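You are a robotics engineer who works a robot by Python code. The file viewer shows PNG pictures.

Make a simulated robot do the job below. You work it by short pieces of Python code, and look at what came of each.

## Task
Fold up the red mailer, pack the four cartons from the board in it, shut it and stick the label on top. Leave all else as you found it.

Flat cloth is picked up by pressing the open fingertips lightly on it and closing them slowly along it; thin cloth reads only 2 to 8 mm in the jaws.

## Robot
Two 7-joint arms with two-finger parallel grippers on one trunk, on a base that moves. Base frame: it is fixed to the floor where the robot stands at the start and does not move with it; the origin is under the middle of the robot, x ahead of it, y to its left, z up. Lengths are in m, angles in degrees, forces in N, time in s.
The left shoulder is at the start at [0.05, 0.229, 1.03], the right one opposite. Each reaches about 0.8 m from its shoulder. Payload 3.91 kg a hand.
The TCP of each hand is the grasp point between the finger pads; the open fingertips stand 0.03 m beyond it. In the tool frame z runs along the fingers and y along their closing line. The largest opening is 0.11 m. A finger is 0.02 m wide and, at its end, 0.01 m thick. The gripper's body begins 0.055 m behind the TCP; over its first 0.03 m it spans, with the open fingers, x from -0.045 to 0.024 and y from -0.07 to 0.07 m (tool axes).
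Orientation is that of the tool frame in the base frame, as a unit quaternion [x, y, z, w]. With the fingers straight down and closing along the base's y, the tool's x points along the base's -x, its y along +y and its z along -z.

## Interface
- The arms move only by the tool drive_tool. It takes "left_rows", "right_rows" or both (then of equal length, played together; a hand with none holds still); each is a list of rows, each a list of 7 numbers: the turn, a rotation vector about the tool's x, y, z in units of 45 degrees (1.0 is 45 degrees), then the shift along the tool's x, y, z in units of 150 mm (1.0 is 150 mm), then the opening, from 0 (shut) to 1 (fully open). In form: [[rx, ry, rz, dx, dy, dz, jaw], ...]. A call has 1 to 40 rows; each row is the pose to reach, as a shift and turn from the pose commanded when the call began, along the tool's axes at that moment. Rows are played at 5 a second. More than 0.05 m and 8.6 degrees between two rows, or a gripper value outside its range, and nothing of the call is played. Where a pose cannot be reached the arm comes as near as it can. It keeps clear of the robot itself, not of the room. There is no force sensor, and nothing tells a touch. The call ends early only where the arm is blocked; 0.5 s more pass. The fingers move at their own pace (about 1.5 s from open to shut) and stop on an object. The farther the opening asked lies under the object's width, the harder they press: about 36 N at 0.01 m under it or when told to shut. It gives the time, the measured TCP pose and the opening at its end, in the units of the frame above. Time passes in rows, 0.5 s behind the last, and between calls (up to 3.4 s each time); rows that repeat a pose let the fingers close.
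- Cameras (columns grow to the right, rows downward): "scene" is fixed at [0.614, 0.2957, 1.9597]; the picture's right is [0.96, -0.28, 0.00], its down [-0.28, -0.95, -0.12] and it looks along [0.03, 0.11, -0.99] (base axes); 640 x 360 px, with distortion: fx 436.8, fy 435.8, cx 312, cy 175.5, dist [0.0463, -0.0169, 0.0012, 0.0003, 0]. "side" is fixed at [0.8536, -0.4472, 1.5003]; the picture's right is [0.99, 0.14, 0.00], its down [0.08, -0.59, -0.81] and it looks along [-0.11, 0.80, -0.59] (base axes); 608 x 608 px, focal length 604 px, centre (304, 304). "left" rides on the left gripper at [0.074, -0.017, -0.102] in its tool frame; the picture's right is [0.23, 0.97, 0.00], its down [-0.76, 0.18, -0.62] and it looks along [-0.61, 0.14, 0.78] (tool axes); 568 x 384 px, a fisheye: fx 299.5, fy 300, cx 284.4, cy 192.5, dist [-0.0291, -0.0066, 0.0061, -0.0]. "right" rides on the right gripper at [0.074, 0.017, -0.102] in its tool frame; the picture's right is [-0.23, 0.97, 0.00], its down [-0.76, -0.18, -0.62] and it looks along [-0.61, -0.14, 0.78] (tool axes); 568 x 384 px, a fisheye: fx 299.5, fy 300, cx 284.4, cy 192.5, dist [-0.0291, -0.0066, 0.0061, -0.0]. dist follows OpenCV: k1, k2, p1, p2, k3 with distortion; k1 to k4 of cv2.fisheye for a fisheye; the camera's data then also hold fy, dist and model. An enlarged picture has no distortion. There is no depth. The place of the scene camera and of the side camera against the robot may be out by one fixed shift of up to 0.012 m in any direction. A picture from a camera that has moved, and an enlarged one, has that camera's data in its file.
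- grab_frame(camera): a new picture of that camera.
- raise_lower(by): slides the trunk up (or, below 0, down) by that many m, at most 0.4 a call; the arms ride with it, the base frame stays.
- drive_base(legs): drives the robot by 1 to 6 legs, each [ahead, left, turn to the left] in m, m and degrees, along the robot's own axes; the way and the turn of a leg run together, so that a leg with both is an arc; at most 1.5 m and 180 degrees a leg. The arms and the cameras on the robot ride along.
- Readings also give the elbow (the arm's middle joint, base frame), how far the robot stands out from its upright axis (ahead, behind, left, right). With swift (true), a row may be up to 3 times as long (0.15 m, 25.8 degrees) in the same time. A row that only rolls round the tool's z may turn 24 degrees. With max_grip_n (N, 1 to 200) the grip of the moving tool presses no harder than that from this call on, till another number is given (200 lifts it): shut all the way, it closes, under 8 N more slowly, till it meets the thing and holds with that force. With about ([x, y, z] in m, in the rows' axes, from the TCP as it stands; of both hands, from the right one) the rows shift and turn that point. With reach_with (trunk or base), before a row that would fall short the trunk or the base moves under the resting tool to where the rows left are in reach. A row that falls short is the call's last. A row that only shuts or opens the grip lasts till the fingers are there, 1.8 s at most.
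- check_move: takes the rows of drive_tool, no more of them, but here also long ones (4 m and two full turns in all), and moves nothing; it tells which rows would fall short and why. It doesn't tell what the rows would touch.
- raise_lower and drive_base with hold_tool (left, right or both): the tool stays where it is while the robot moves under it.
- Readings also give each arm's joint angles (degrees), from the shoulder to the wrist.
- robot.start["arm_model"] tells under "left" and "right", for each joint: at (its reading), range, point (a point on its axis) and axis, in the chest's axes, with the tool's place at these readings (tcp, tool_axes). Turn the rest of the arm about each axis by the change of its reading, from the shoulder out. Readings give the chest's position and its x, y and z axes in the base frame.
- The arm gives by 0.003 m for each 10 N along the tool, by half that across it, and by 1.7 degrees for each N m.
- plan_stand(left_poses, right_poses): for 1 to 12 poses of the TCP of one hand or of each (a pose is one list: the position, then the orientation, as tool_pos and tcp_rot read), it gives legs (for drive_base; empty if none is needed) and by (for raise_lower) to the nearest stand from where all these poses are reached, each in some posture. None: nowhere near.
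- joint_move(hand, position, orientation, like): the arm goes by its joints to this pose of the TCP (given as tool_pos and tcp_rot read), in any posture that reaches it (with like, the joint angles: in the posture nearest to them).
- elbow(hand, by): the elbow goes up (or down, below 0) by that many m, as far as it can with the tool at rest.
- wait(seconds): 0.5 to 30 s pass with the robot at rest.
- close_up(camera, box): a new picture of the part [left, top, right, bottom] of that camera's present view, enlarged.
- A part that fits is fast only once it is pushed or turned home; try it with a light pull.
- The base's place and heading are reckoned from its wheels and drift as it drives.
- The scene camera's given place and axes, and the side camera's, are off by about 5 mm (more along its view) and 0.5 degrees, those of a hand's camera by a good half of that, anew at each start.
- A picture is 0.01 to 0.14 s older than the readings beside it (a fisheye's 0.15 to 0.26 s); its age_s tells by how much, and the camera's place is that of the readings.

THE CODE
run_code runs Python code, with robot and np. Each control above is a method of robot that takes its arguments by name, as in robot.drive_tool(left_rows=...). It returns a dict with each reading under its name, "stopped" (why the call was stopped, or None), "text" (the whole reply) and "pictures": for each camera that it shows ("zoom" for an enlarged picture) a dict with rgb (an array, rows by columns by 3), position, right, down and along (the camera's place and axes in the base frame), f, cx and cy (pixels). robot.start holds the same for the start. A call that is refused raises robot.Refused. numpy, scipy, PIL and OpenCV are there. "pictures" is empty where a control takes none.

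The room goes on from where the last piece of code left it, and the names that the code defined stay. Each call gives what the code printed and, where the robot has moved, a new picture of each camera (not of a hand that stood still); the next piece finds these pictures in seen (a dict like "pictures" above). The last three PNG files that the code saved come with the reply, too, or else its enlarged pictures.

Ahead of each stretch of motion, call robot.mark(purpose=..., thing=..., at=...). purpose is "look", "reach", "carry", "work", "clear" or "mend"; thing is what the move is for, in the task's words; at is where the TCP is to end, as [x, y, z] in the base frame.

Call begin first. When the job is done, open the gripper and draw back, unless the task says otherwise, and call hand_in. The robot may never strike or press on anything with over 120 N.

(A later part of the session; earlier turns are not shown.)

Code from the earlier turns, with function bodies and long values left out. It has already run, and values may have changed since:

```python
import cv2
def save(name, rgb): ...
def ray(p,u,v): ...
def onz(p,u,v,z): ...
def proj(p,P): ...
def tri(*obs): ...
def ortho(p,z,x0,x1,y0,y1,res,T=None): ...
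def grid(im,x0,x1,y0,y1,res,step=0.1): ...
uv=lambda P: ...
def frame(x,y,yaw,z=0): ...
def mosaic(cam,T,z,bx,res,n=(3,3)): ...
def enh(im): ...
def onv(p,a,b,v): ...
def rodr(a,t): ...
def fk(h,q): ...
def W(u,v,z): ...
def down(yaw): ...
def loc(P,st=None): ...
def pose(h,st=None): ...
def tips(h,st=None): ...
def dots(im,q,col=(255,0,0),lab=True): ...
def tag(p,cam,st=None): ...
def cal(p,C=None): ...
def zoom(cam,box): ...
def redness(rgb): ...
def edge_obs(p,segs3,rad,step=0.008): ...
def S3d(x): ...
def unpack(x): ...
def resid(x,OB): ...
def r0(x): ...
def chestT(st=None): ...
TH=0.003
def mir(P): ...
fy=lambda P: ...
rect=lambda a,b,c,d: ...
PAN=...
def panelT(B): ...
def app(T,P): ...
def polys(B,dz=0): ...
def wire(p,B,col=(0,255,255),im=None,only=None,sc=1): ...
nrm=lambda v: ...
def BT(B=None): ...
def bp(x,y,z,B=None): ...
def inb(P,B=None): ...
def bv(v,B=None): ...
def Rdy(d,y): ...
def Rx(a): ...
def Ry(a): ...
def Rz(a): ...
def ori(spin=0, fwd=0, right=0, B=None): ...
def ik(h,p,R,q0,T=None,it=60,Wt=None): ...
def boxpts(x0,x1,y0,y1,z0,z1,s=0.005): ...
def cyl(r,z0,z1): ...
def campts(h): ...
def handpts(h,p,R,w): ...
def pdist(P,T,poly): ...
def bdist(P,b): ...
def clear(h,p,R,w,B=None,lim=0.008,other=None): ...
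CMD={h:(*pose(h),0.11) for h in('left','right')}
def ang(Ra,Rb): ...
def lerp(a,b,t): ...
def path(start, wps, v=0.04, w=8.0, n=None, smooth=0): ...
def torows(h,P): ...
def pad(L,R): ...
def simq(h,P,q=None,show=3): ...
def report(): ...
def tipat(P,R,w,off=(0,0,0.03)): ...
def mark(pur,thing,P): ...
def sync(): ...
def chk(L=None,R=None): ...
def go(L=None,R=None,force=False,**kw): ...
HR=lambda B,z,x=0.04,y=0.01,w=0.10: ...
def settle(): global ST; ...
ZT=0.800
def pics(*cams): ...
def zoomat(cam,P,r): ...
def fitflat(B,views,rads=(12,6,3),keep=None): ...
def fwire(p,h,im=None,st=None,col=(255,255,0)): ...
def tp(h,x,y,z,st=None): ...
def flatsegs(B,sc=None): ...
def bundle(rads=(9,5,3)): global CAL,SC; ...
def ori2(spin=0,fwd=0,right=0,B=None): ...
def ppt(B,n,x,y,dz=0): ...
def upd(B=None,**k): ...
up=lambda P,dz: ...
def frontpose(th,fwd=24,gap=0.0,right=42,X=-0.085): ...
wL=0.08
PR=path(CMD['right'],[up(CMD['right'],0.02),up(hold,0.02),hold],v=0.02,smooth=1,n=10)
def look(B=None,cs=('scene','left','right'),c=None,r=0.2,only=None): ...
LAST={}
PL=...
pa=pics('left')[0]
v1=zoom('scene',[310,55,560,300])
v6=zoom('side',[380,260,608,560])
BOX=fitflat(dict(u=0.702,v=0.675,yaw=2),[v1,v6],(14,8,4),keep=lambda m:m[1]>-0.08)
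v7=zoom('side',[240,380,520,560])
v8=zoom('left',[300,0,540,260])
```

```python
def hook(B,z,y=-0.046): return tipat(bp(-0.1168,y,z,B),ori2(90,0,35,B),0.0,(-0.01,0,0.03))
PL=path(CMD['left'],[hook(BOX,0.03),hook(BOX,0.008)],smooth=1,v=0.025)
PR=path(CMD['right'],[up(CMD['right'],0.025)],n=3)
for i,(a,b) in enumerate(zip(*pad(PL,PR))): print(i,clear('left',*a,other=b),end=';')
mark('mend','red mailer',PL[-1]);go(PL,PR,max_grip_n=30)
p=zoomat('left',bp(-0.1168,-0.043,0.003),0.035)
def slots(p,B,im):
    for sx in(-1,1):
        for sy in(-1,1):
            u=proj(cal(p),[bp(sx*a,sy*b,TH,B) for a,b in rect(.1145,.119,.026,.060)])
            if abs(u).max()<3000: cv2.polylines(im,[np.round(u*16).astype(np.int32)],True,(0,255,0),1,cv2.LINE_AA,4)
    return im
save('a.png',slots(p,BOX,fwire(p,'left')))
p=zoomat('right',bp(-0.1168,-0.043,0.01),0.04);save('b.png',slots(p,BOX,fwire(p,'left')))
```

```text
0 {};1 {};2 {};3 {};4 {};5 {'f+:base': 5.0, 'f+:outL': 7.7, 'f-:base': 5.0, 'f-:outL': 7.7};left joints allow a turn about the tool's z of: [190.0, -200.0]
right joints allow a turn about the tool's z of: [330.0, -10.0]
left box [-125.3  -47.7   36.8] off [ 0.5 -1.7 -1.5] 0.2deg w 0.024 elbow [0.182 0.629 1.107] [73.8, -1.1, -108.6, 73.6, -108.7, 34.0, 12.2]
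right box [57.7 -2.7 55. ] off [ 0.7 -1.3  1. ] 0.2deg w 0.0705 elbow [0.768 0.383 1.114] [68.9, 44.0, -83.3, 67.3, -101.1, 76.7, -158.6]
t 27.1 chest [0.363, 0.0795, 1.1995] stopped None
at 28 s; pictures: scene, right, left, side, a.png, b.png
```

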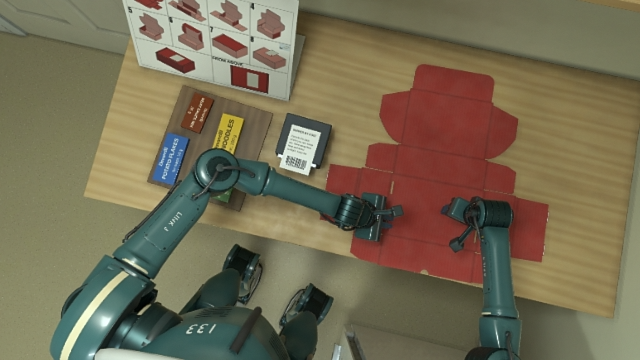

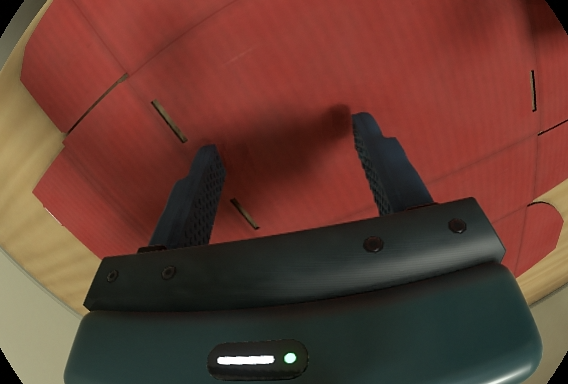

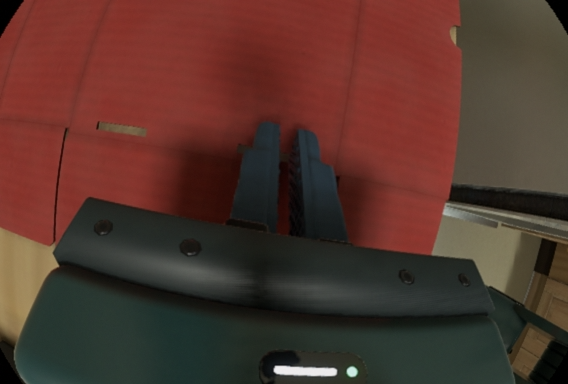

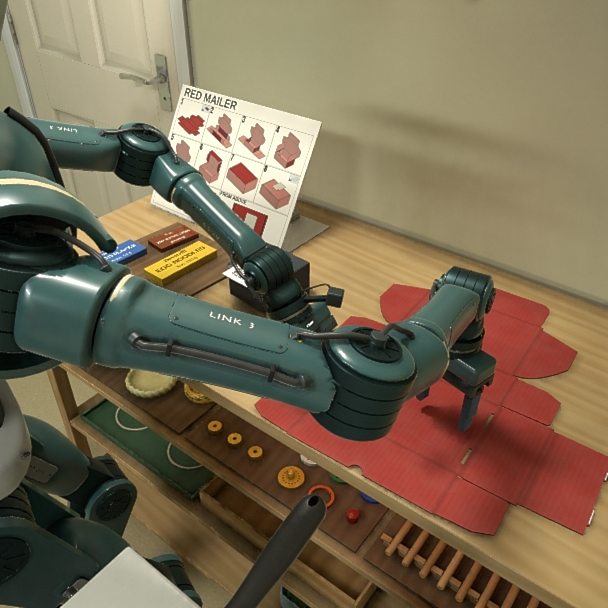

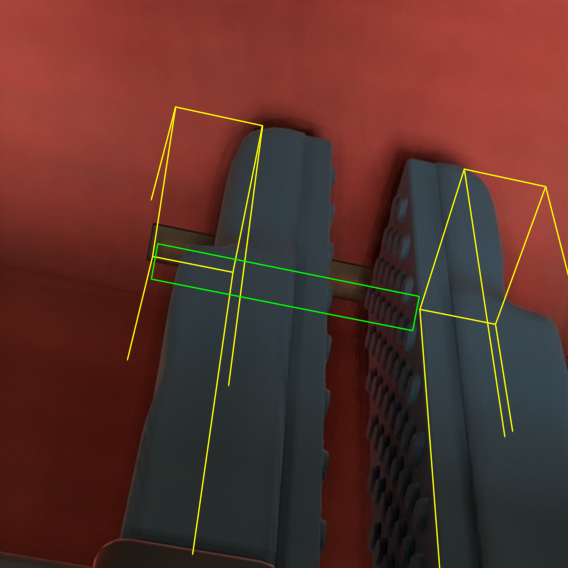

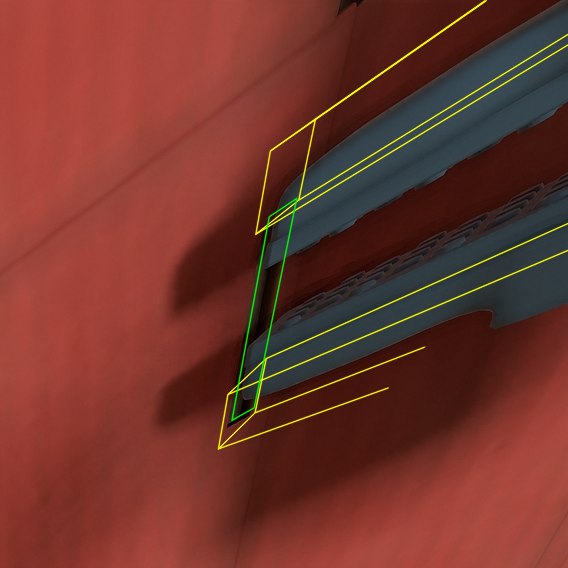

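```python
h0=tipat(bp(-0.1155,-0.044,-0.001),ori2(90,0,35),0.0,(-0.01,0,0.03))
d=W(-0.085,-0.058,0)
sh=lambda P,d:(P[0]+np.asarray(d),P[1],P[2])
PL=[up(h0,0.005),up(h0,0.002),h0]+[sh(h0,d*t) for t in(0.04,0.12,0.24,0.4,0.56,0.72,0.86,0.95,1)]
mark('carry','red mailer',PL[-1]);go(PL)
v1=zoom('scene',[260,55,560,310]);save('a.png',wire(v1,upd(u=BOX['u']-0.083,v=BOX['v']-0.06,yaw=-1)))
```

```text
left joints allow a turn about the tool's z of: [270.0, -190.0]
left box [-210.3  -97.7   33.4] off [0.8 2.  4.1] 0.7deg w 0.0 elbow [0.103 0.647 1.098] [71.8, 13.4, -109.9, 99.8, -132.9, 38.6, 33.5]
right box [57.4 -2.9 55.3] off [ 0.5 -1.6  1.3] 0.2deg w 0.0705 elbow [0.77  0.386 1.115] [69.2, 44.2, -83.2, 67.7, -101.1, 77.0, -158.5]
t 30.4 chest [0.3628, 0.0801, 1.1965] stopped None
at 30 s; pictures: scene, left, side, a.png
```

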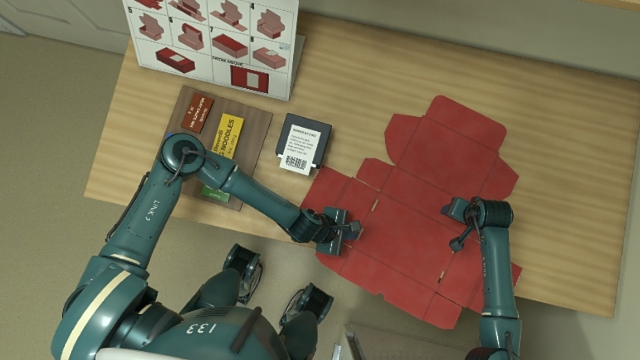

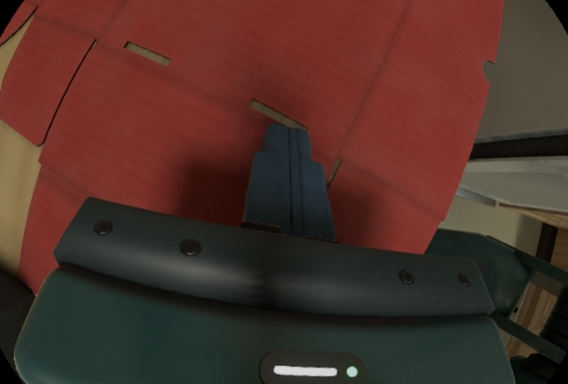

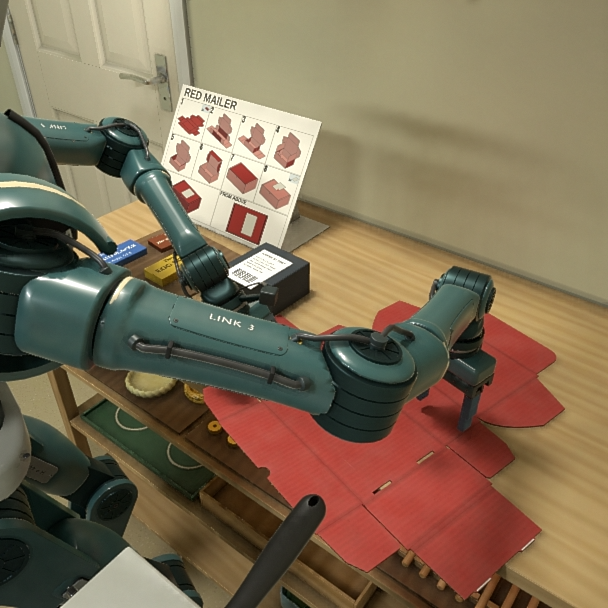

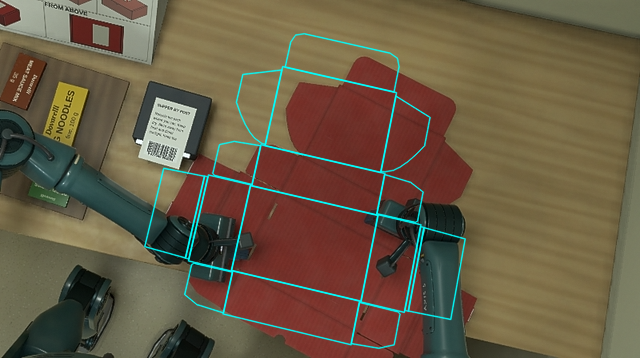

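```python
def guess(p,pairs,z=TH):
    # pairs: ((x,y) mm flat, (col,row)) -> pose of the blank
    Aa=np.array([a for a,_ in pairs])/1e3;Bb=np.array([uv(onz(cal(p),*b,ZT+z))[:2] for _,b in pairs])
    a0,b0=Aa.mean(0),Bb.mean(0);M=(Aa-a0).T@(Bb-b0);yaw=np.arctan2(M[0,1]-M[1,0],M[0,0]+M[1,1]);R=Rz(np.degrees(yaw))[:2,:2];c=b0-R@a0
    return dict(u=c[0],v=c[1],yaw=np.degrees(yaw))
g=guess(v1,[((183.8,288.5),(472,170)),((-183.8,288.5),(294,82)),((-290,75.7),(199,155))]);print(g)
v6=zoom('side',[300,290,608,608])
BOX=fitflat(g,[v1,v6],(10,6,3),keep=lambda m:m[1]>-0.08)
save('a.png',wire(v1,BOX));save('b.png',wire(v6,BOX))
p=zoom('scene',[250,105,360,200]);im=wire(p,BOX)
save('c.png',dots(im,proj(cal(p),[W(0.3532,0.693,0.876),W(0.278,0.6978,0.876),W(0.3842,0.8331,0.873),W(0.2669,0.84,0.873),W(.3767,.7262,0.8)])))
print(uv(bp(-.29,.0757,0)),uv(bp(.1227,-.0815,0)));report()
```

```text
{'u': np.float64(0.6402963247355964), 'v': np.float64(0.5877425077711256), 'yaw': np.float64(-14.824553031975679)}
{'u': 0.6406, 'v': 0.5892, 'yaw': -15.4235} 180 median px 0.25
[0.3812 0.7393 0.8   ] [0.7372 0.478  0.8   ]
left box [-145.7  -56.1   33.4] off [0.1 2.1 4.1] 0.7deg w 0.0 elbow [0.103 0.647 1.098] [71.8, 13.4, -109.9, 99.8, -132.9, 38.6, 33.5]
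right box [ 82.6 112.8  55.3] off [ 0.9 -1.3  1.3] 0.2deg w 0.0705 elbow [0.77  0.386 1.115] [69.2, 44.2, -83.2, 67.7, -101.1, 77.0, -158.5]
t 30.4 chest [0.3628, 0.0801, 1.1965] stopped None
at 30 s; pictures: a.png, b.png, c.png
```

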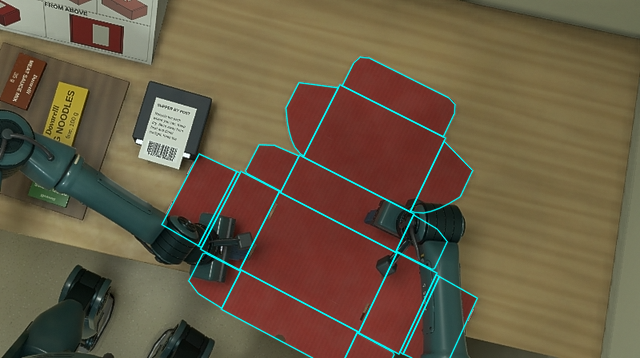

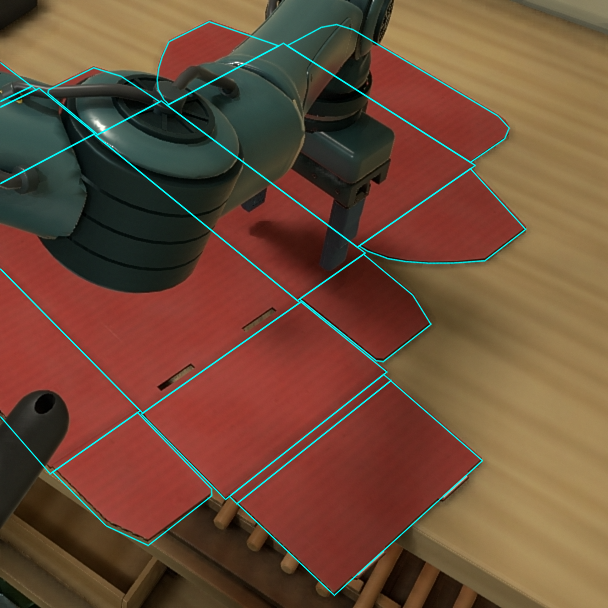

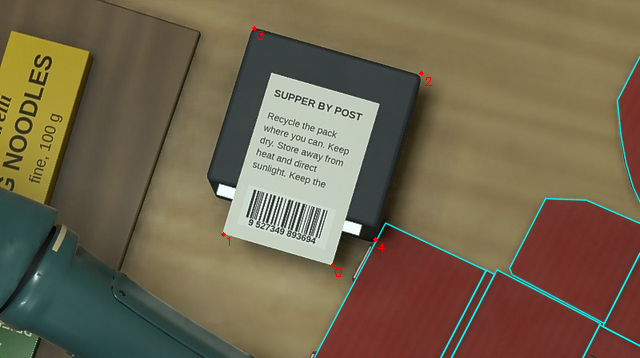

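```python
def frontpose(th,fwd=35,gap=0.0,right=42,X=-0.085,dep=0.028):
    R=ori2(90,fwd,right);B=upd(front=th);c,s=np.cos(np.radians(right)),np.sin(np.radians(right))
    if th<=90-fwd: P=ppt(B,'front',X,-0.1623,-TH/2);off=(0,wL/2-gap,0.03-dep)
    else: P=ppt(B,'front',X+dep*s-0.01*c,-0.1623+dep*c+0.01*s,-TH/2);off=(-0.01,wL/2-gap,0.03)
    return tipat(P,R,wL,off)
wL=0.07
hold=tipat(bp(0.035,0.005,-0.006),ori(0),0.10)
for th in(0,15,30,55,66,75,90,105,120):
    P=frontpose(th);print(th,inb(P[0]),clear('left',*P,B=upd(front=th),other=hold),clear('right',*up(hold,0.009),B=upd(front=th)).keys())
pre=sh(frontpose(0),bv([0,-0.014,0]));print(clear('left',*pre))
via=sh(pre,bv([-0.005,-0.012,0.07]))
PL=path(CMD['left'],[up(CMD['left'],0.05),via,pre],smooth=1,v=0.03)
PR=path(CMD['right'],[up(hold,0.035),up(hold,0.012)],smooth=1,v=0.03,n=len(PL)-2)+[up(hold,0.005),hold]
for i,(a,b) in enumerate(zip(*pad(PL,PR))): print(i,clear('left',*a,other=b),end=';')
simq('left',PL+[frontpose(t) for t in(15,30,50,70,90,105,120)]);simq('right',PR)
print(chk(PL+[frontpose(t) for t in(15,30,50,70,90,105,120)],PR))
```

```text
0 [-0.0863 -0.1345  0.0213] {'f+:front': 0.2} dict_keys(['f+:base', 'f+:table', 'f-:base', 'f-:table'])
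15 [-0.0863 -0.1321  0.0423] {'f+:front': 0.2} dict_keys(['f+:base', 'f+:table', 'f-:base', 'f-:table'])
30 [-0.0863 -0.1244  0.0619] {'f+:front': 0.1} dict_keys(['f+:base', 'f+:table', 'f-:base', 'f-:table'])
55 [-0.0863 -0.1013  0.0881] {'f+:front': -0.0} dict_keys(['f+:base', 'f+:table', 'f-:base', 'f-:table'])
66 [-0.0863 -0.0925  0.0934] {'f+:front': 0.0} dict_keys(['f+:base', 'f+:table', 'f-:base', 'f-:table'])
75 [-0.0863 -0.0847  0.0964] {'f+:front': -0.0} dict_keys(['f+:base', 'f+:table', 'f-:base', 'f-:table'])
90 [-0.0863 -0.071   0.0986] {'f+:front': -0.0, 'hands': 36.4} dict_keys(['f+:base', 'f+:table', 'f-:base', 'f-:table'])
105 [-0.0863 -0.0571  0.0972] {'f+:front': -0.0, 'hands': 35.9} dict_keys(['f+:base', 'f+:table', 'f-:base', 'f-:table'])
120 [-0.0863 -0.0441  0.0922] {'f+:front': -0.0, 'hands': 33.5} dict_keys(['f+:base', 'f+:table', 'f-:base', 'f-:table'])
{}
0 {};1 {};2 {};3 {};4 {};5 {};6 {};7 {'f+:front': 2.9};8 {};left 0 [  75   14 -109  103 -130   41   33] err 0mm 0 elbow [0.1  0.65 1.11]
left 3 [  73   10 -110  113 -153   52   40] err 0mm 0 elbow [0.12 0.65 1.1 ]
left 5 [  79    0 -119  115 -164   58   48] err 3mm 2 elbow [0.18 0.64 1.13]
left 6 [  99  -23 -134  114 -164   59   78] err 7mm 5 elbow [0.28 0.58 1.23]
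left 7 [  94  -23 -136  109 -164   58   75] err 8mm 7 elbow [0.28 0.59 1.2 ]
left 8 [  90  -23 -138  105 -164   56   72] err 10mm 9 elbow [0.28 0.59 1.18]
left 9 [  95  -22 -137  107 -164   56   76] err 12mm 8 elbow [0.28 0.59 1.21]
left 10 [  77   -1 -119  108 -164   55   40] err 8mm 7 elbow [0.18 0.63 1.12]
left 11 [  72    5 -111  109 -164   53   30] err 6mm 4 elbow [0.15 0.64 1.09]
left 12 [  62    8 -101  109 -164   54   16] err 2mm 2 elbow [0.13 0.62 1.05]
left 15 [  59   10  -95  102 -163   49    8] err 0mm 0 elbow [0.12 0.62 1.03]
right 0 [  69   47  -84   74 -102   77 -154] err 0mm 0 elbow [0.78 0.37 1.12]
right 3 [  67   53  -84   91 -104   77 -143] err 0mm 0 elbow [0.79 0.34 1.12]
right 6 [  63   56  -86   99 -108   74 -136] err 0mm 0 elbow [0.8  0.32 1.11]
right 8 [  62   55  -87   98 -109   73 -136] err 0mm 0 elbow [0.8  0.33 1.11]
left hand would fall short: row 6, 7, 8, 9, 10, 11, 12, 13, 14 (row 6: joint 5 at its end (1 is at the shoulder); short by 0.013 m and 5.0 degrees; another posture of the arm reaches the last pose; with reach_with the robot looks for a place from which the rows are in reach)
False
at 30 s; pictures: scene, side
```

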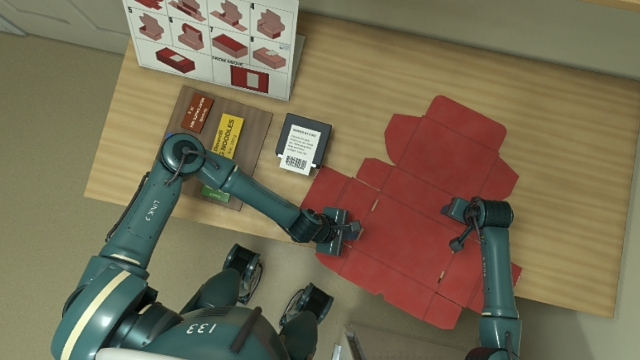

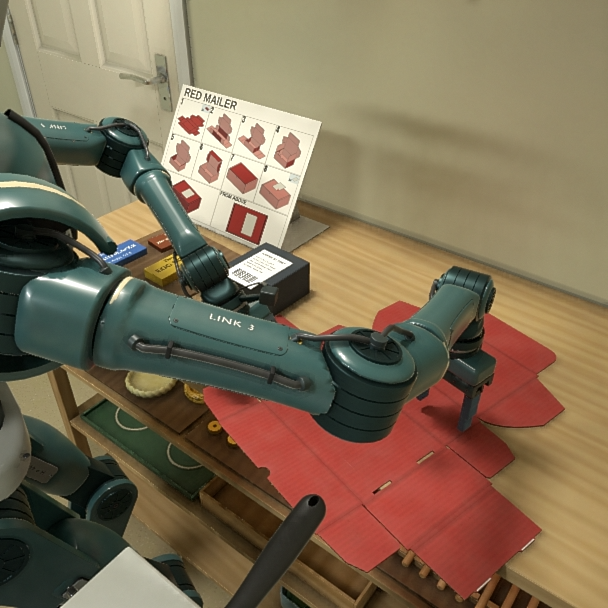

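```python
import io,contextlib
def qchk(L=None,R=None):
    f=io.StringIO()
    with contextlib.redirect_stdout(f): ok=chk(L,R)
    return ok,f.getvalue()[:230]
for fwd,right,X in((25,42,-0.085),(25,25,-0.085),(30,25,-0.07),(30,42,-0.06),(25,42,-0.06),(20,42,-0.085),(20,30,-0.085)):
    fp=lambda t:frontpose(t,fwd=fwd,right=right,X=X,dep=0.024)
    pre=sh(fp(0),bv([0,-0.012,0]));via=sh(pre,bv([-0.005,-0.012,0.07]))
    PL=path(CMD['left'],[up(CMD['left'],0.05),via,pre],smooth=1,v=0.03)
    print(fwd,right,X,qchk(PL+[fp(t) for t in(15,30,50,70,90,105,120)],PR))
```

```text
25 42 -0.085 (False, 'left hand would fall short: row 7, 8, 9 (row 7: joint 5 at its end (1 is at the shoulder); short by 0.027 m and 1.0 degrees; another posture of the arm reaches the last pose; with reach_with the robot looks for a place from which ')
25 25 -0.085 (True, '')
30 25 -0.07 (True, '')
30 42 -0.06 (False, 'left hand would fall short: row 6, 7, 8, 9, 10, 11 (row 6: joint 5 at its end (1 is at the shoulder); short by 0.018 m and 5.0 degrees; another posture of the arm reaches the last pose; with reach_with the robot looks for a place ')
25 42 -0.06 (False, 'left hand would fall short: row 7, 8, 9 (row 7: joint 5 at its end (1 is at the shoulder); short by 0.025 m and 1.0 degrees; another posture of the arm reaches the last pose; with reach_with the robot looks for a place from which ')
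20 42 -0.085 (True, '')
20 30 -0.085 (True, '')
at 30 s; pictures: scene, side
```

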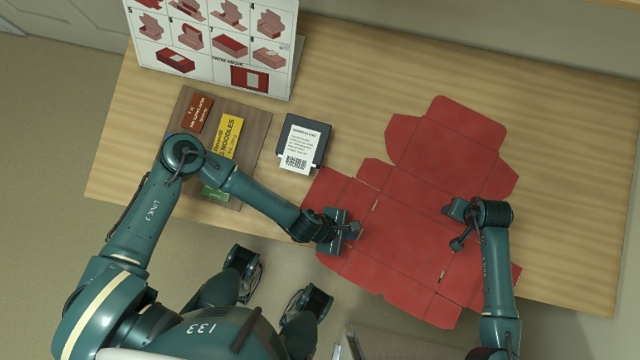

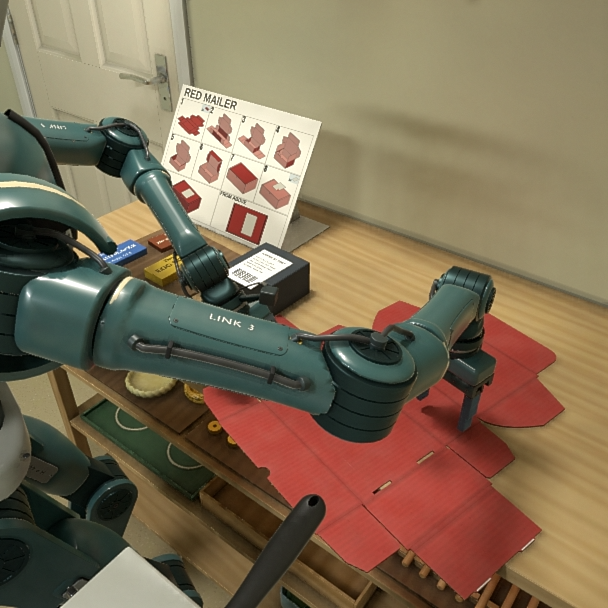

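```python
fp=lambda t,gap=0:frontpose(t,fwd=30,right=27,X=-0.083,dep=0.026,gap=gap)
wL=0.075
for th in(0,30,60,90,120): print(th,clear('left',*fp(th),B=upd(front=th),other=hold))
pre=sh(fp(0),bv([0,-0.014,0]));via=sh(pre,bv([-0.005,-0.018,0.06]))
PL=path(CMD['left'],[up(CMD['left'],0.05),via,pre],smooth=1,v=0.03)
PR=path(CMD['right'],[up(hold,0.035),up(hold,0.012)],smooth=1,v=0.03,n=len(PL)-2)+[up(hold,0.005),hold]
cl=[clear('left',*a,other=b) for a,b in zip(*pad(PL,PR))];print(cl)
assert chk(PL+[fp(t) for t in(0,15,30,50,70,90,105,120)],PR)
assert all(v>2 for c in cl for v in c.values())
mark('reach','front wall of the red mailer',PL[-1]);go(PL,PR)
PL=[fp(0,0.001)]+[fp(t,0.001) for t in(4,10,18,27,36,45)]
mark('work','front wall of the red mailer',PL[-1]);go(PL)
p=pics('right')[0];save('a.png',wire(p,upd(front=45),only=['base','front','efL','efR'],sc=1.5))
p=zoom('side',[200,350,520,608]);save('b.png',wire(p,upd(front=45),only=['base','front','efL','efR']))
```

```text
0 {'f+:front': 0.0}
30 {'f+:front': 0.1}
60 {'f+:front': -0.0}
90 {'f+:front': -0.0, 'hands': 39.3}
120 {'f+:front': 0.0, 'hands': 33.8}
[{}, {}, {}, {}, {}, {}, {}, {}]
left joints allow a turn about the tool's z of: [240.0, -140.0]
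right joints allow a turn about the tool's z of: [340.0, -30.0]
left box [ -87.3 -145.1   21.6] off [-2.5  0.5 -0.2] 0.2deg w 0.0744 elbow [0.215 0.608 1.087] [70.2, -8.6, -121.3, 102.7, -160.0, 65.7, 42.4]
right box [37.7  5.6 33.2] off [2.7 0.6 9.2] 0.1deg w 0.1003 elbow [0.799 0.322 1.11 ] [62.6, 55.5, -85.8, 97.6, -108.3, 73.9, -136.3]
t 33.1 chest [0.3618, 0.0799, 1.198] stopped None
left joints allow a turn about the tool's z of: [240.0, -160.0]
left box [ -85.7 -113.5   79.5] off [-0.9 -3.6  0.6] 0.4deg w 0.0755 elbow [0.206 0.626 1.129] [78.5, -5.9, -115.0, 106.0, -150.4, 64.1, 37.2]
right box [37.8  5.7 33.2] off [2.8 0.7 9.2] 0.1deg w 0.1003 elbow [0.799 0.322 1.11 ] [62.5, 55.4, -85.9, 97.5, -108.3, 73.7, -136.4]
t 35.0 chest [0.3612, 0.0801, 1.199] stopped None
at 35 s; pictures: scene, right, left, side, a.png, b.png
```

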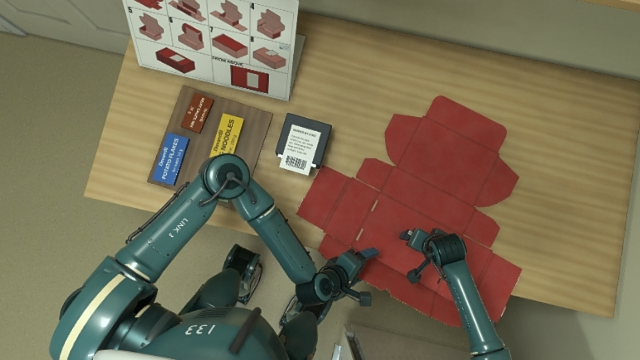

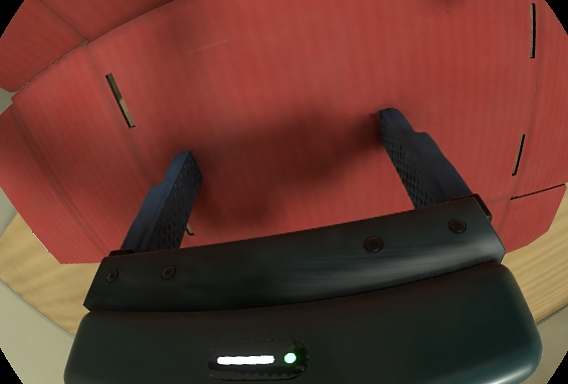

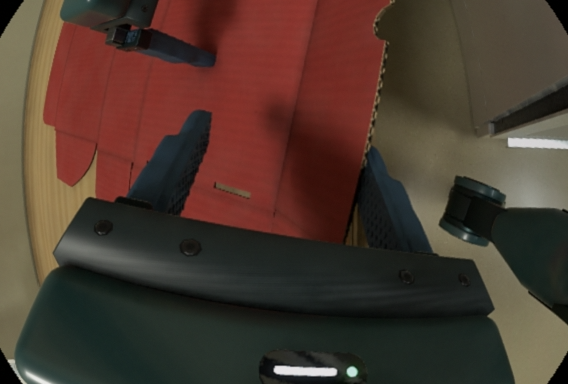

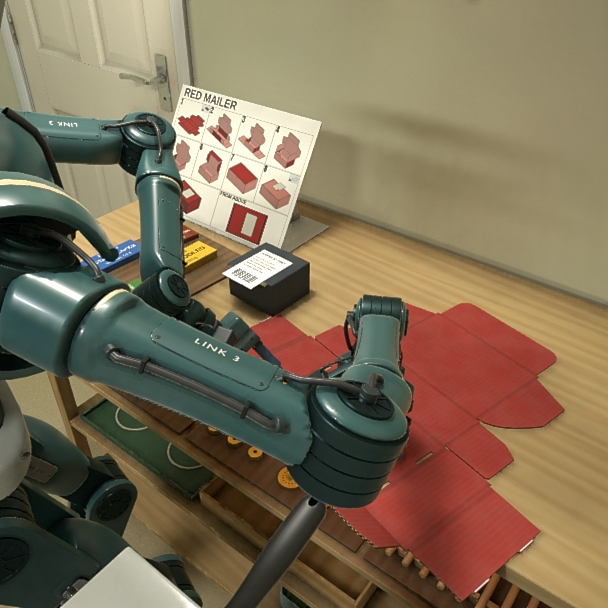

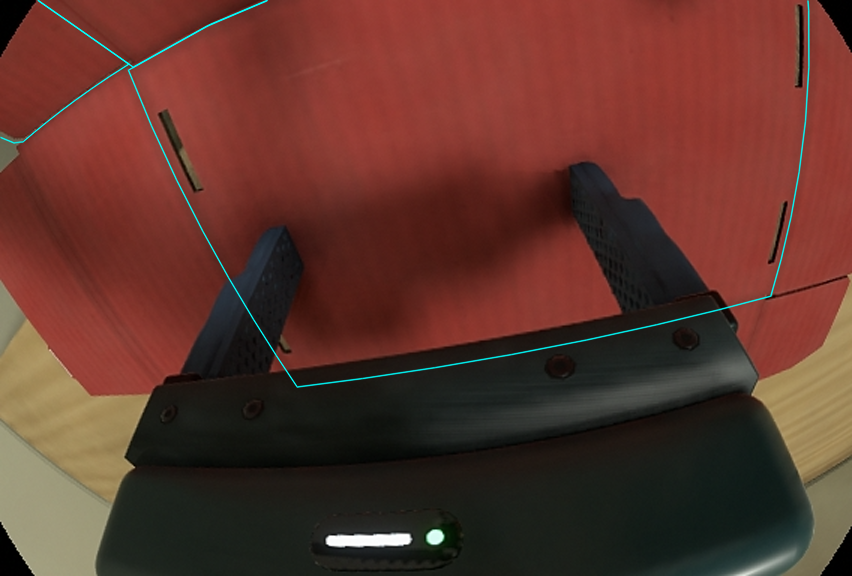

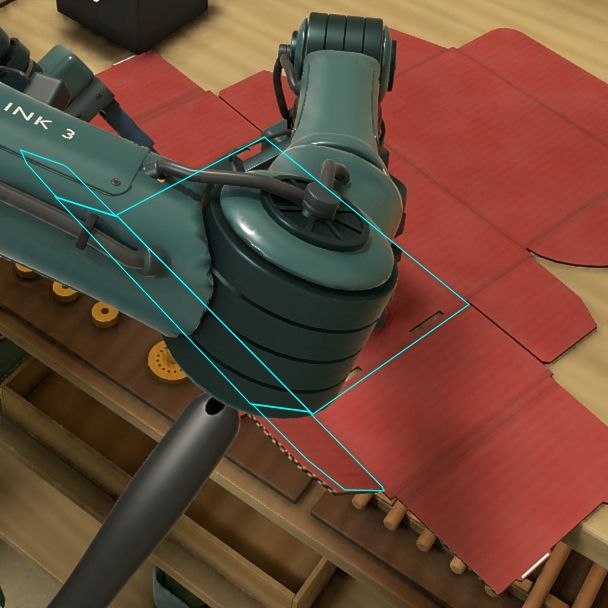

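```python
p=zoom('left',[250,0,480,260]);im=fwire(p,'left')
for a,c in((35,(0,255,0)),(45,(0,255,255))): im=wire(p,upd(front=a),col=c,im=im,only=['front'])
save('a.png',im)
```

```text
at 35 s; pictures: a.png
```

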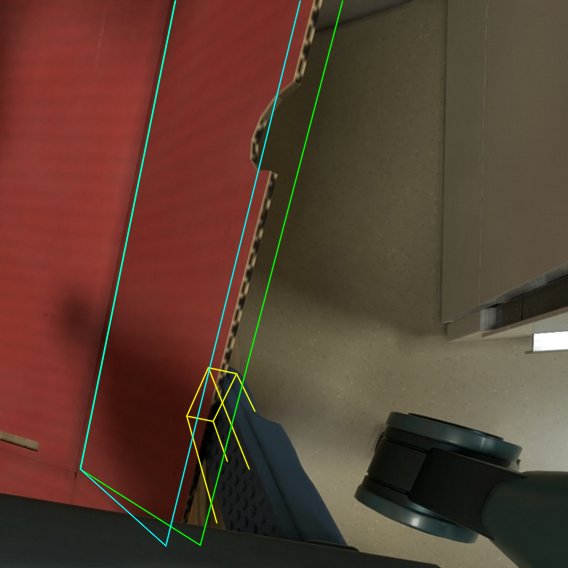

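```python
PL=[fp(t,0.003) for t in(54,63,74,86,98,108,116,120)]
mark('work','front wall of the red mailer',PL[-1]);go(PL)
p=zoom('left',[120,0,440,260]);im=fwire(p,'left')
for a,c in((110,(0,255,0)),(120,(0,255,255))): im=wire(p,upd(front=a),col=c,im=im,only=['front'])
save('a.png',im)
PL=[fp(t,0.003) for t in(110,95,80,70)]
go(PL)
p=zoom('left',[120,0,440,260]);im=fwire(p,'left')
for a,c in((80,(0,255,0)),(100,(0,255,255))): im=wire(p,upd(front=a),col=c,im=im,only=['front'])
save('b.png',im)
```

```text
left joints allow a turn about the tool's z of: [240.0, -190.0]
left box [-84.7 -44.7  94.5] off [ 0.1 -2.7  1.9] 0.6deg w 0.0748 elbow [0.188 0.637 1.154] [83.0, -2.8, -113.0, 98.5, -142.8, 54.3, 28.6]
right box [37.7  5.7 33.2] off [2.7 0.7 9.2] 0.2deg w 0.1003 elbow [0.799 0.322 1.11 ] [62.6, 55.5, -85.8, 97.6, -108.3, 73.8, -136.3]
t 37.1 chest [0.361, 0.0794, 1.1973] stopped None
left joints allow a turn about the tool's z of: [240.0, -170.0]
left box [-85.8 -87.8  94.7] off [-1.  -1.  -0.5] 0.1deg w 0.0746 elbow [0.2   0.635 1.142] [81.0, -4.1, -113.0, 104.8, -147.2, 61.8, 34.0]
right box [37.7  5.7 33.2] off [2.7 0.7 9.2] 0.1deg w 0.1003 elbow [0.799 0.322 1.11 ] [62.6, 55.5, -85.8, 97.6, -108.3, 73.8, -136.3]
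t 38.9 chest [0.3612, 0.0796, 1.1974] stopped None
at 39 s; pictures: scene, left, side, a.png, b.png
```

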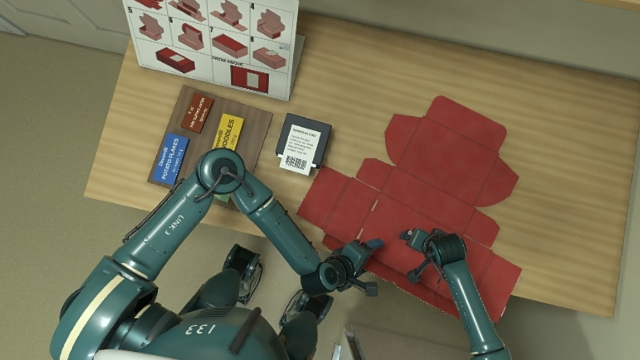

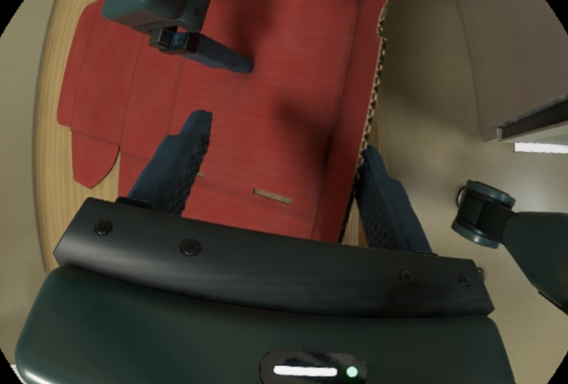

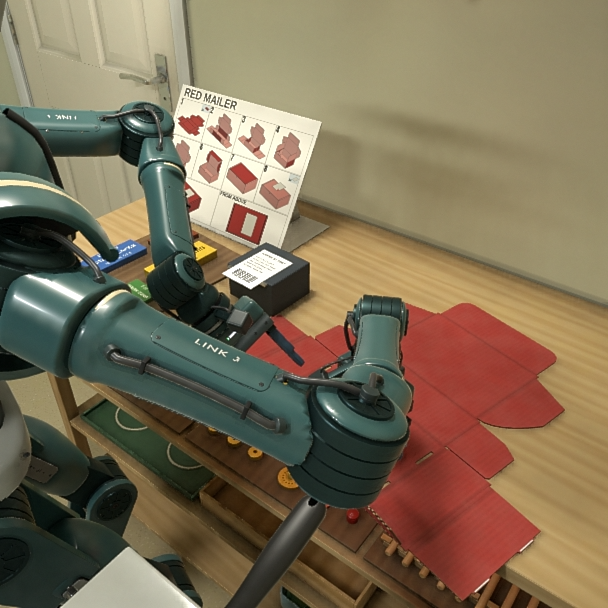

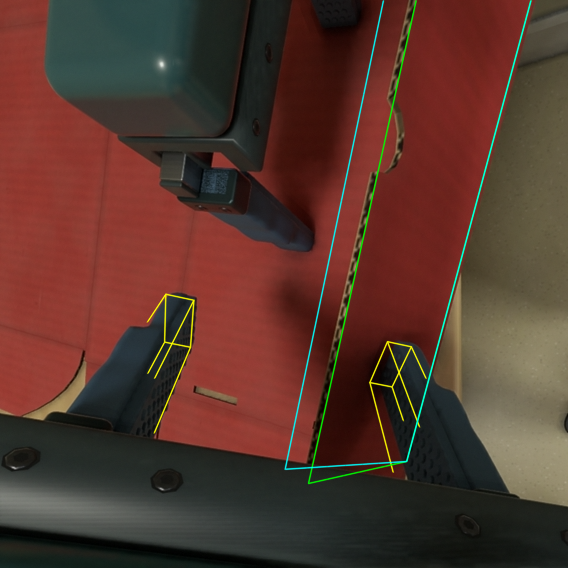

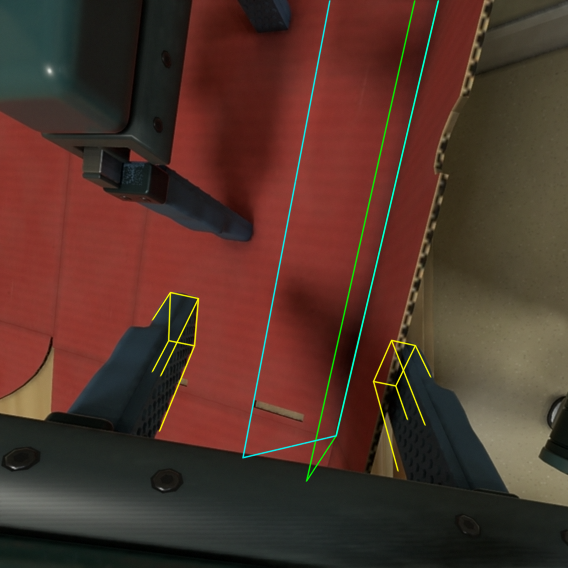

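```python
def fitang(p,B,name,edges,rng,dz=0):
    # angle of one panel from hand-picked pixels lying on its edges: edges=[((x0,y0),(x1,y1),[(col,row),...])]
    best=[]
    for a in np.arange(*rng,0.5):
        Bb=upd(B,**{name:a});e=0
        for A,Bq,px in edges:
            L=np.array([ppt(Bb,name,*(np.array(A)+(np.array(Bq)-A)*t)/1e3,dz) for t in np.linspace(0,1,60)]);u=proj(cal(p),L)
            for q in px:
                a_,b_=u[:-1],u[1:];t=np.clip(((q-a_)*(b_-a_)).sum(1)/((b_-a_)**2).sum(1),0,1);e+=np.linalg.norm(a_+(b_-a_)*t[:,None]-q,axis=1).min()**2
        best.append((e,a))
    e,a=min(best);return a,round(float(np.sqrt(e)),1)
print(fitang(p,BOX,'front',[((-120,-162.3),(120,-162.3),[(487,10),(440,195),(375,450)])],(30,100)))
PL=[fp(t,0.0) for t in(56,46,38)]
mark('work','front wall of the red mailer',PL[-1]);go(PL)
p=zoom('left',[160,0,480,260]);im=fwire(p,'left')
for a,c in((40,(0,255,0)),(60,(0,255,255))): im=wire(p,upd(front=a),col=c,im=im,only=['front'])
save('b.png',im)
```

```text
(np.float64(64.5), 1.3)
left joints allow a turn about the tool's z of: [240.0, -160.0]
left box [ -87.4 -116.5   71.2] off [-2.6 -1.1 -0.7] 0.2deg w 0.0748 elbow [0.205 0.623 1.124] [77.3, -6.2, -116.2, 105.6, -152.5, 64.5, 38.5]
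right box [37.7  5.7 33.2] off [2.7 0.7 9.2] 0.1deg w 0.1003 elbow [0.795 0.322 1.11 ] [62.4, 55.3, -85.9, 97.3, -108.4, 73.6, -136.4]
t 39.9 chest [0.3611, 0.0802, 1.2002] stopped None
at 40 s; pictures: scene, left, side, b.png
```

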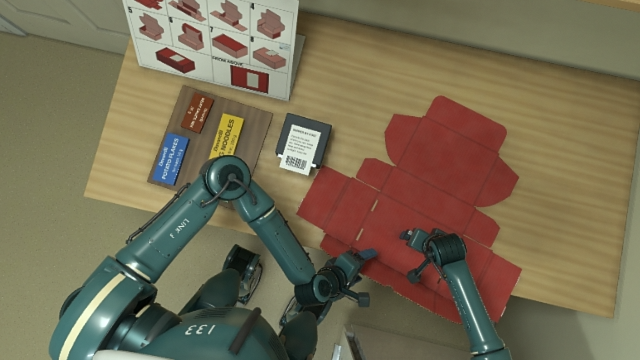

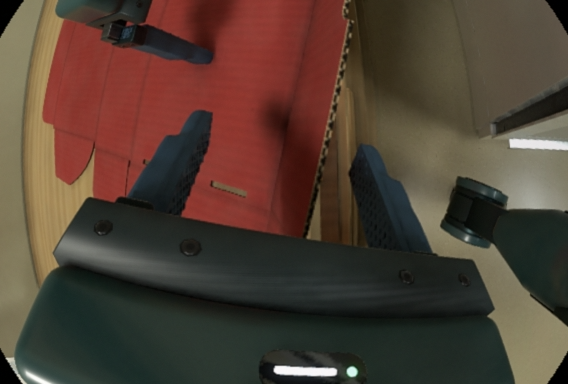

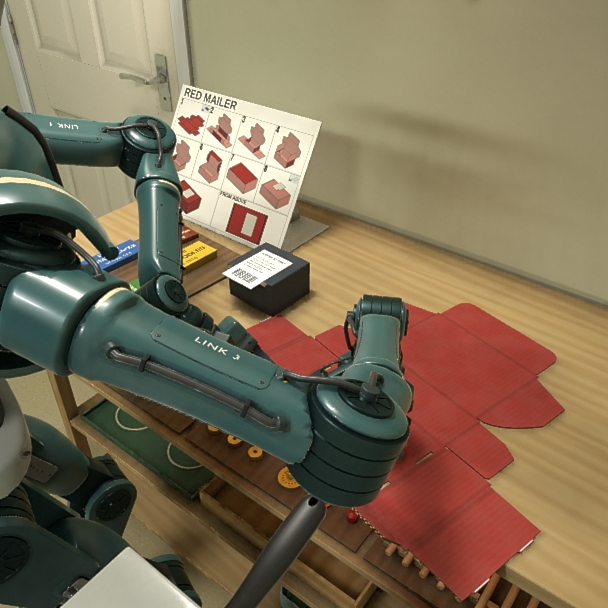

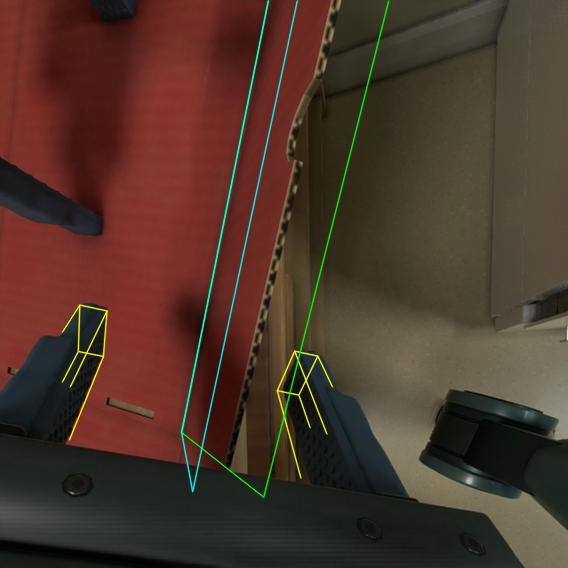

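```python
print(fitang(p,BOX,'front',[((-120,-162.3),(120,-162.3),[(335,10),(293,190),(233,450)])],(30,100)))
def push(h,name,x,y,Bb,R,w,parts=('f+','f-'),off=(0,0,0.03),side=-1,press=0.0):
    # put the tool point 'off' at the panel point, then back off along the panel normal until the fingers just touch the face
    T=panelT(Bb)[name];n=T[:3,2]*side;P=tipat(app(T,[x,y,side*TH/2]),R,w,off)
    poly=np.array(PAN[name][3])/1e3
    for _ in range(3):
        HP=handpts(h,*P);Q=app(np.linalg.inv(T),np.vstack([HP[k] for k in parts]))
        a=poly;e=np.roll(a,-1,0)-a;d=Q[:,None,:2]-a;cr=e[:,0]*d[...,1]-e[:,1]*d[...,0];ins=(cr>=-2e-5).all(1)|(cr<=2e-5).all(1)
        g=(Q[ins,2]*side).min()-TH/2
        P=sh(P,-n*(g+press))
    return P
def fo(th):
    R=ori2(90,np.interp(th,[60,110,150],[30,28,22]),np.interp(th,[60,110],[27,36]))
    return push('left','front',-0.083,-0.0815-0.056,upd(front=th),R,0.075,parts=('f+',),off=(-0.01,0.0375+np.interp(th,[110,150],[0,0.003]),0.03),press=0.0015)
ths=(58,72,88,104,118,130,140,147,150)
for th in ths: print(th,inb(fo(th)[0]),clear('left',*fo(th),B=upd(front=th),other=CMD['right']),[k for k in clear('right',*up(CMD['right'],0.009),B=upd(front=th)) if 'front' in k])
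PL=[fp(48)]+[fo(t) for t in ths];print(chk(PL))
```

```text
(np.float64(52.0), 0.8)
58 [-0.0877 -0.0951  0.0944] {'f+:front': -1.5} []
72 [-0.0889 -0.0815  0.1003] {'f+:front': -1.5} []
88 [-0.0904 -0.0655  0.1025] {'f+:front': -1.5} []
104 [-0.092  -0.0493  0.1003] {'f+:front': -1.5} []
118 [-0.0925 -0.0351  0.0952] {'f+:front': -1.5, 'hands': 38.7} []
130 [-0.0925 -0.0234  0.0886] {'f+:front': -1.5, 'hands': 36.5} []
140 [-0.0925 -0.0146  0.0815] {'f+:front': -1.5, 'hands': 37.0} []
147 [-0.0925 -0.0091  0.0757] {'f+:front': -1.5, 'hands': 38.7} ['f+:front', 'f-:front']
150 [-0.0925 -0.007   0.073 ] {'f+:front': -1.5, 'hands': 39.5} ['f+:front', 'f-:front']
True
at 40 s; pictures: scene, side
```

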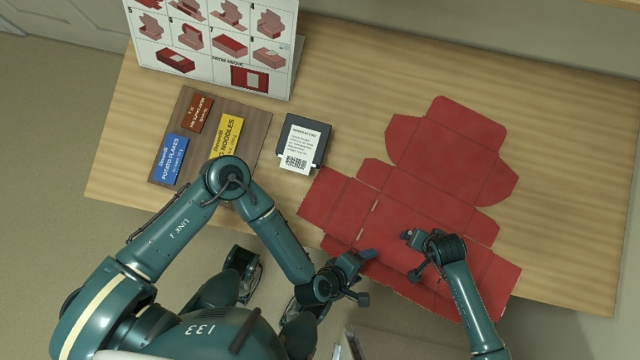

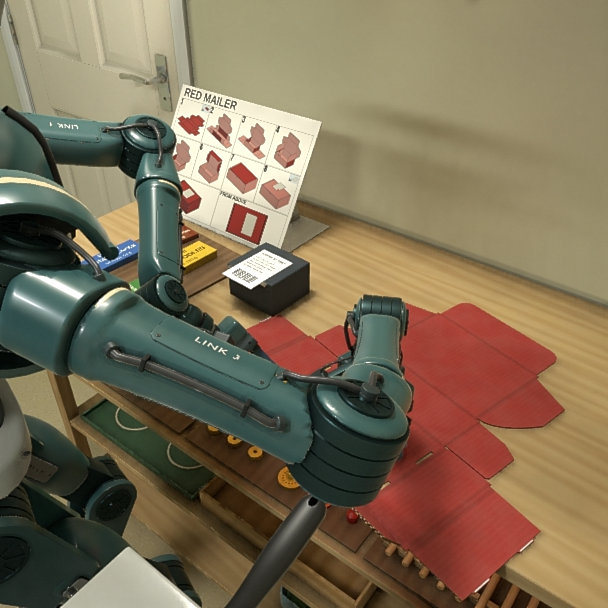

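```python
mark('work','front wall of the red mailer',PL[-1]);go(PL)
p=zoom('left',[120,0,440,260]);im=fwire(p,'left')
for a,c in((140,(0,255,0)),(150,(0,255,255))): im=wire(p,upd(front=a),col=c,im=im,only=['front'])
save('a.png',im)
go([fo(t) for t in(140,122,102,82,64)])
p=zoom('left',[120,0,440,260]);im=fwire(p,'left')
for a,c in((75,(0,255,0)),(90,(0,255,255))): im=wire(p,upd(front=a),col=c,im=im,only=['front'])
save('b.png',im)
```

```text
left joints allow a turn about the tool's z of: [250.0, -210.0]
left box [-93.  -12.7  78.1] off [-0.5 -5.8  5.1] 1.4deg w 0.0754 elbow [0.165 0.648 1.151] [83.2, 2.7, -115.7, 91.5, -134.3, 31.7, 21.1]
right box [37.7  5.7 33.2] off [2.7 0.7 9.2] 0.4deg w 0.1002 elbow [0.797 0.323 1.109] [62.6, 55.5, -85.8, 97.6, -108.3, 73.8, -136.4]
t 42.4 chest [0.3609, 0.0791, 1.196] stopped None
left joints allow a turn about the tool's z of: [240.0, -170.0]
left box [-88.9 -87.3  96.1] off [-0.8  1.8 -1.5] 0.4deg w 0.0748 elbow [0.193 0.633 1.144] [81.7, -3.2, -113.1, 106.1, -147.8, 61.4, 34.8]
right box [37.7  5.9 33.2] off [2.7 0.9 9.2] 0.2deg w 0.1002 elbow [0.797 0.323 1.109] [62.7, 55.5, -85.8, 97.7, -108.2, 74.0, -136.3]
t 44.3 chest [0.3616, 0.0797, 1.1963] stopped None
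at 44 s; pictures: scene, left, side, a.png, b.png
```

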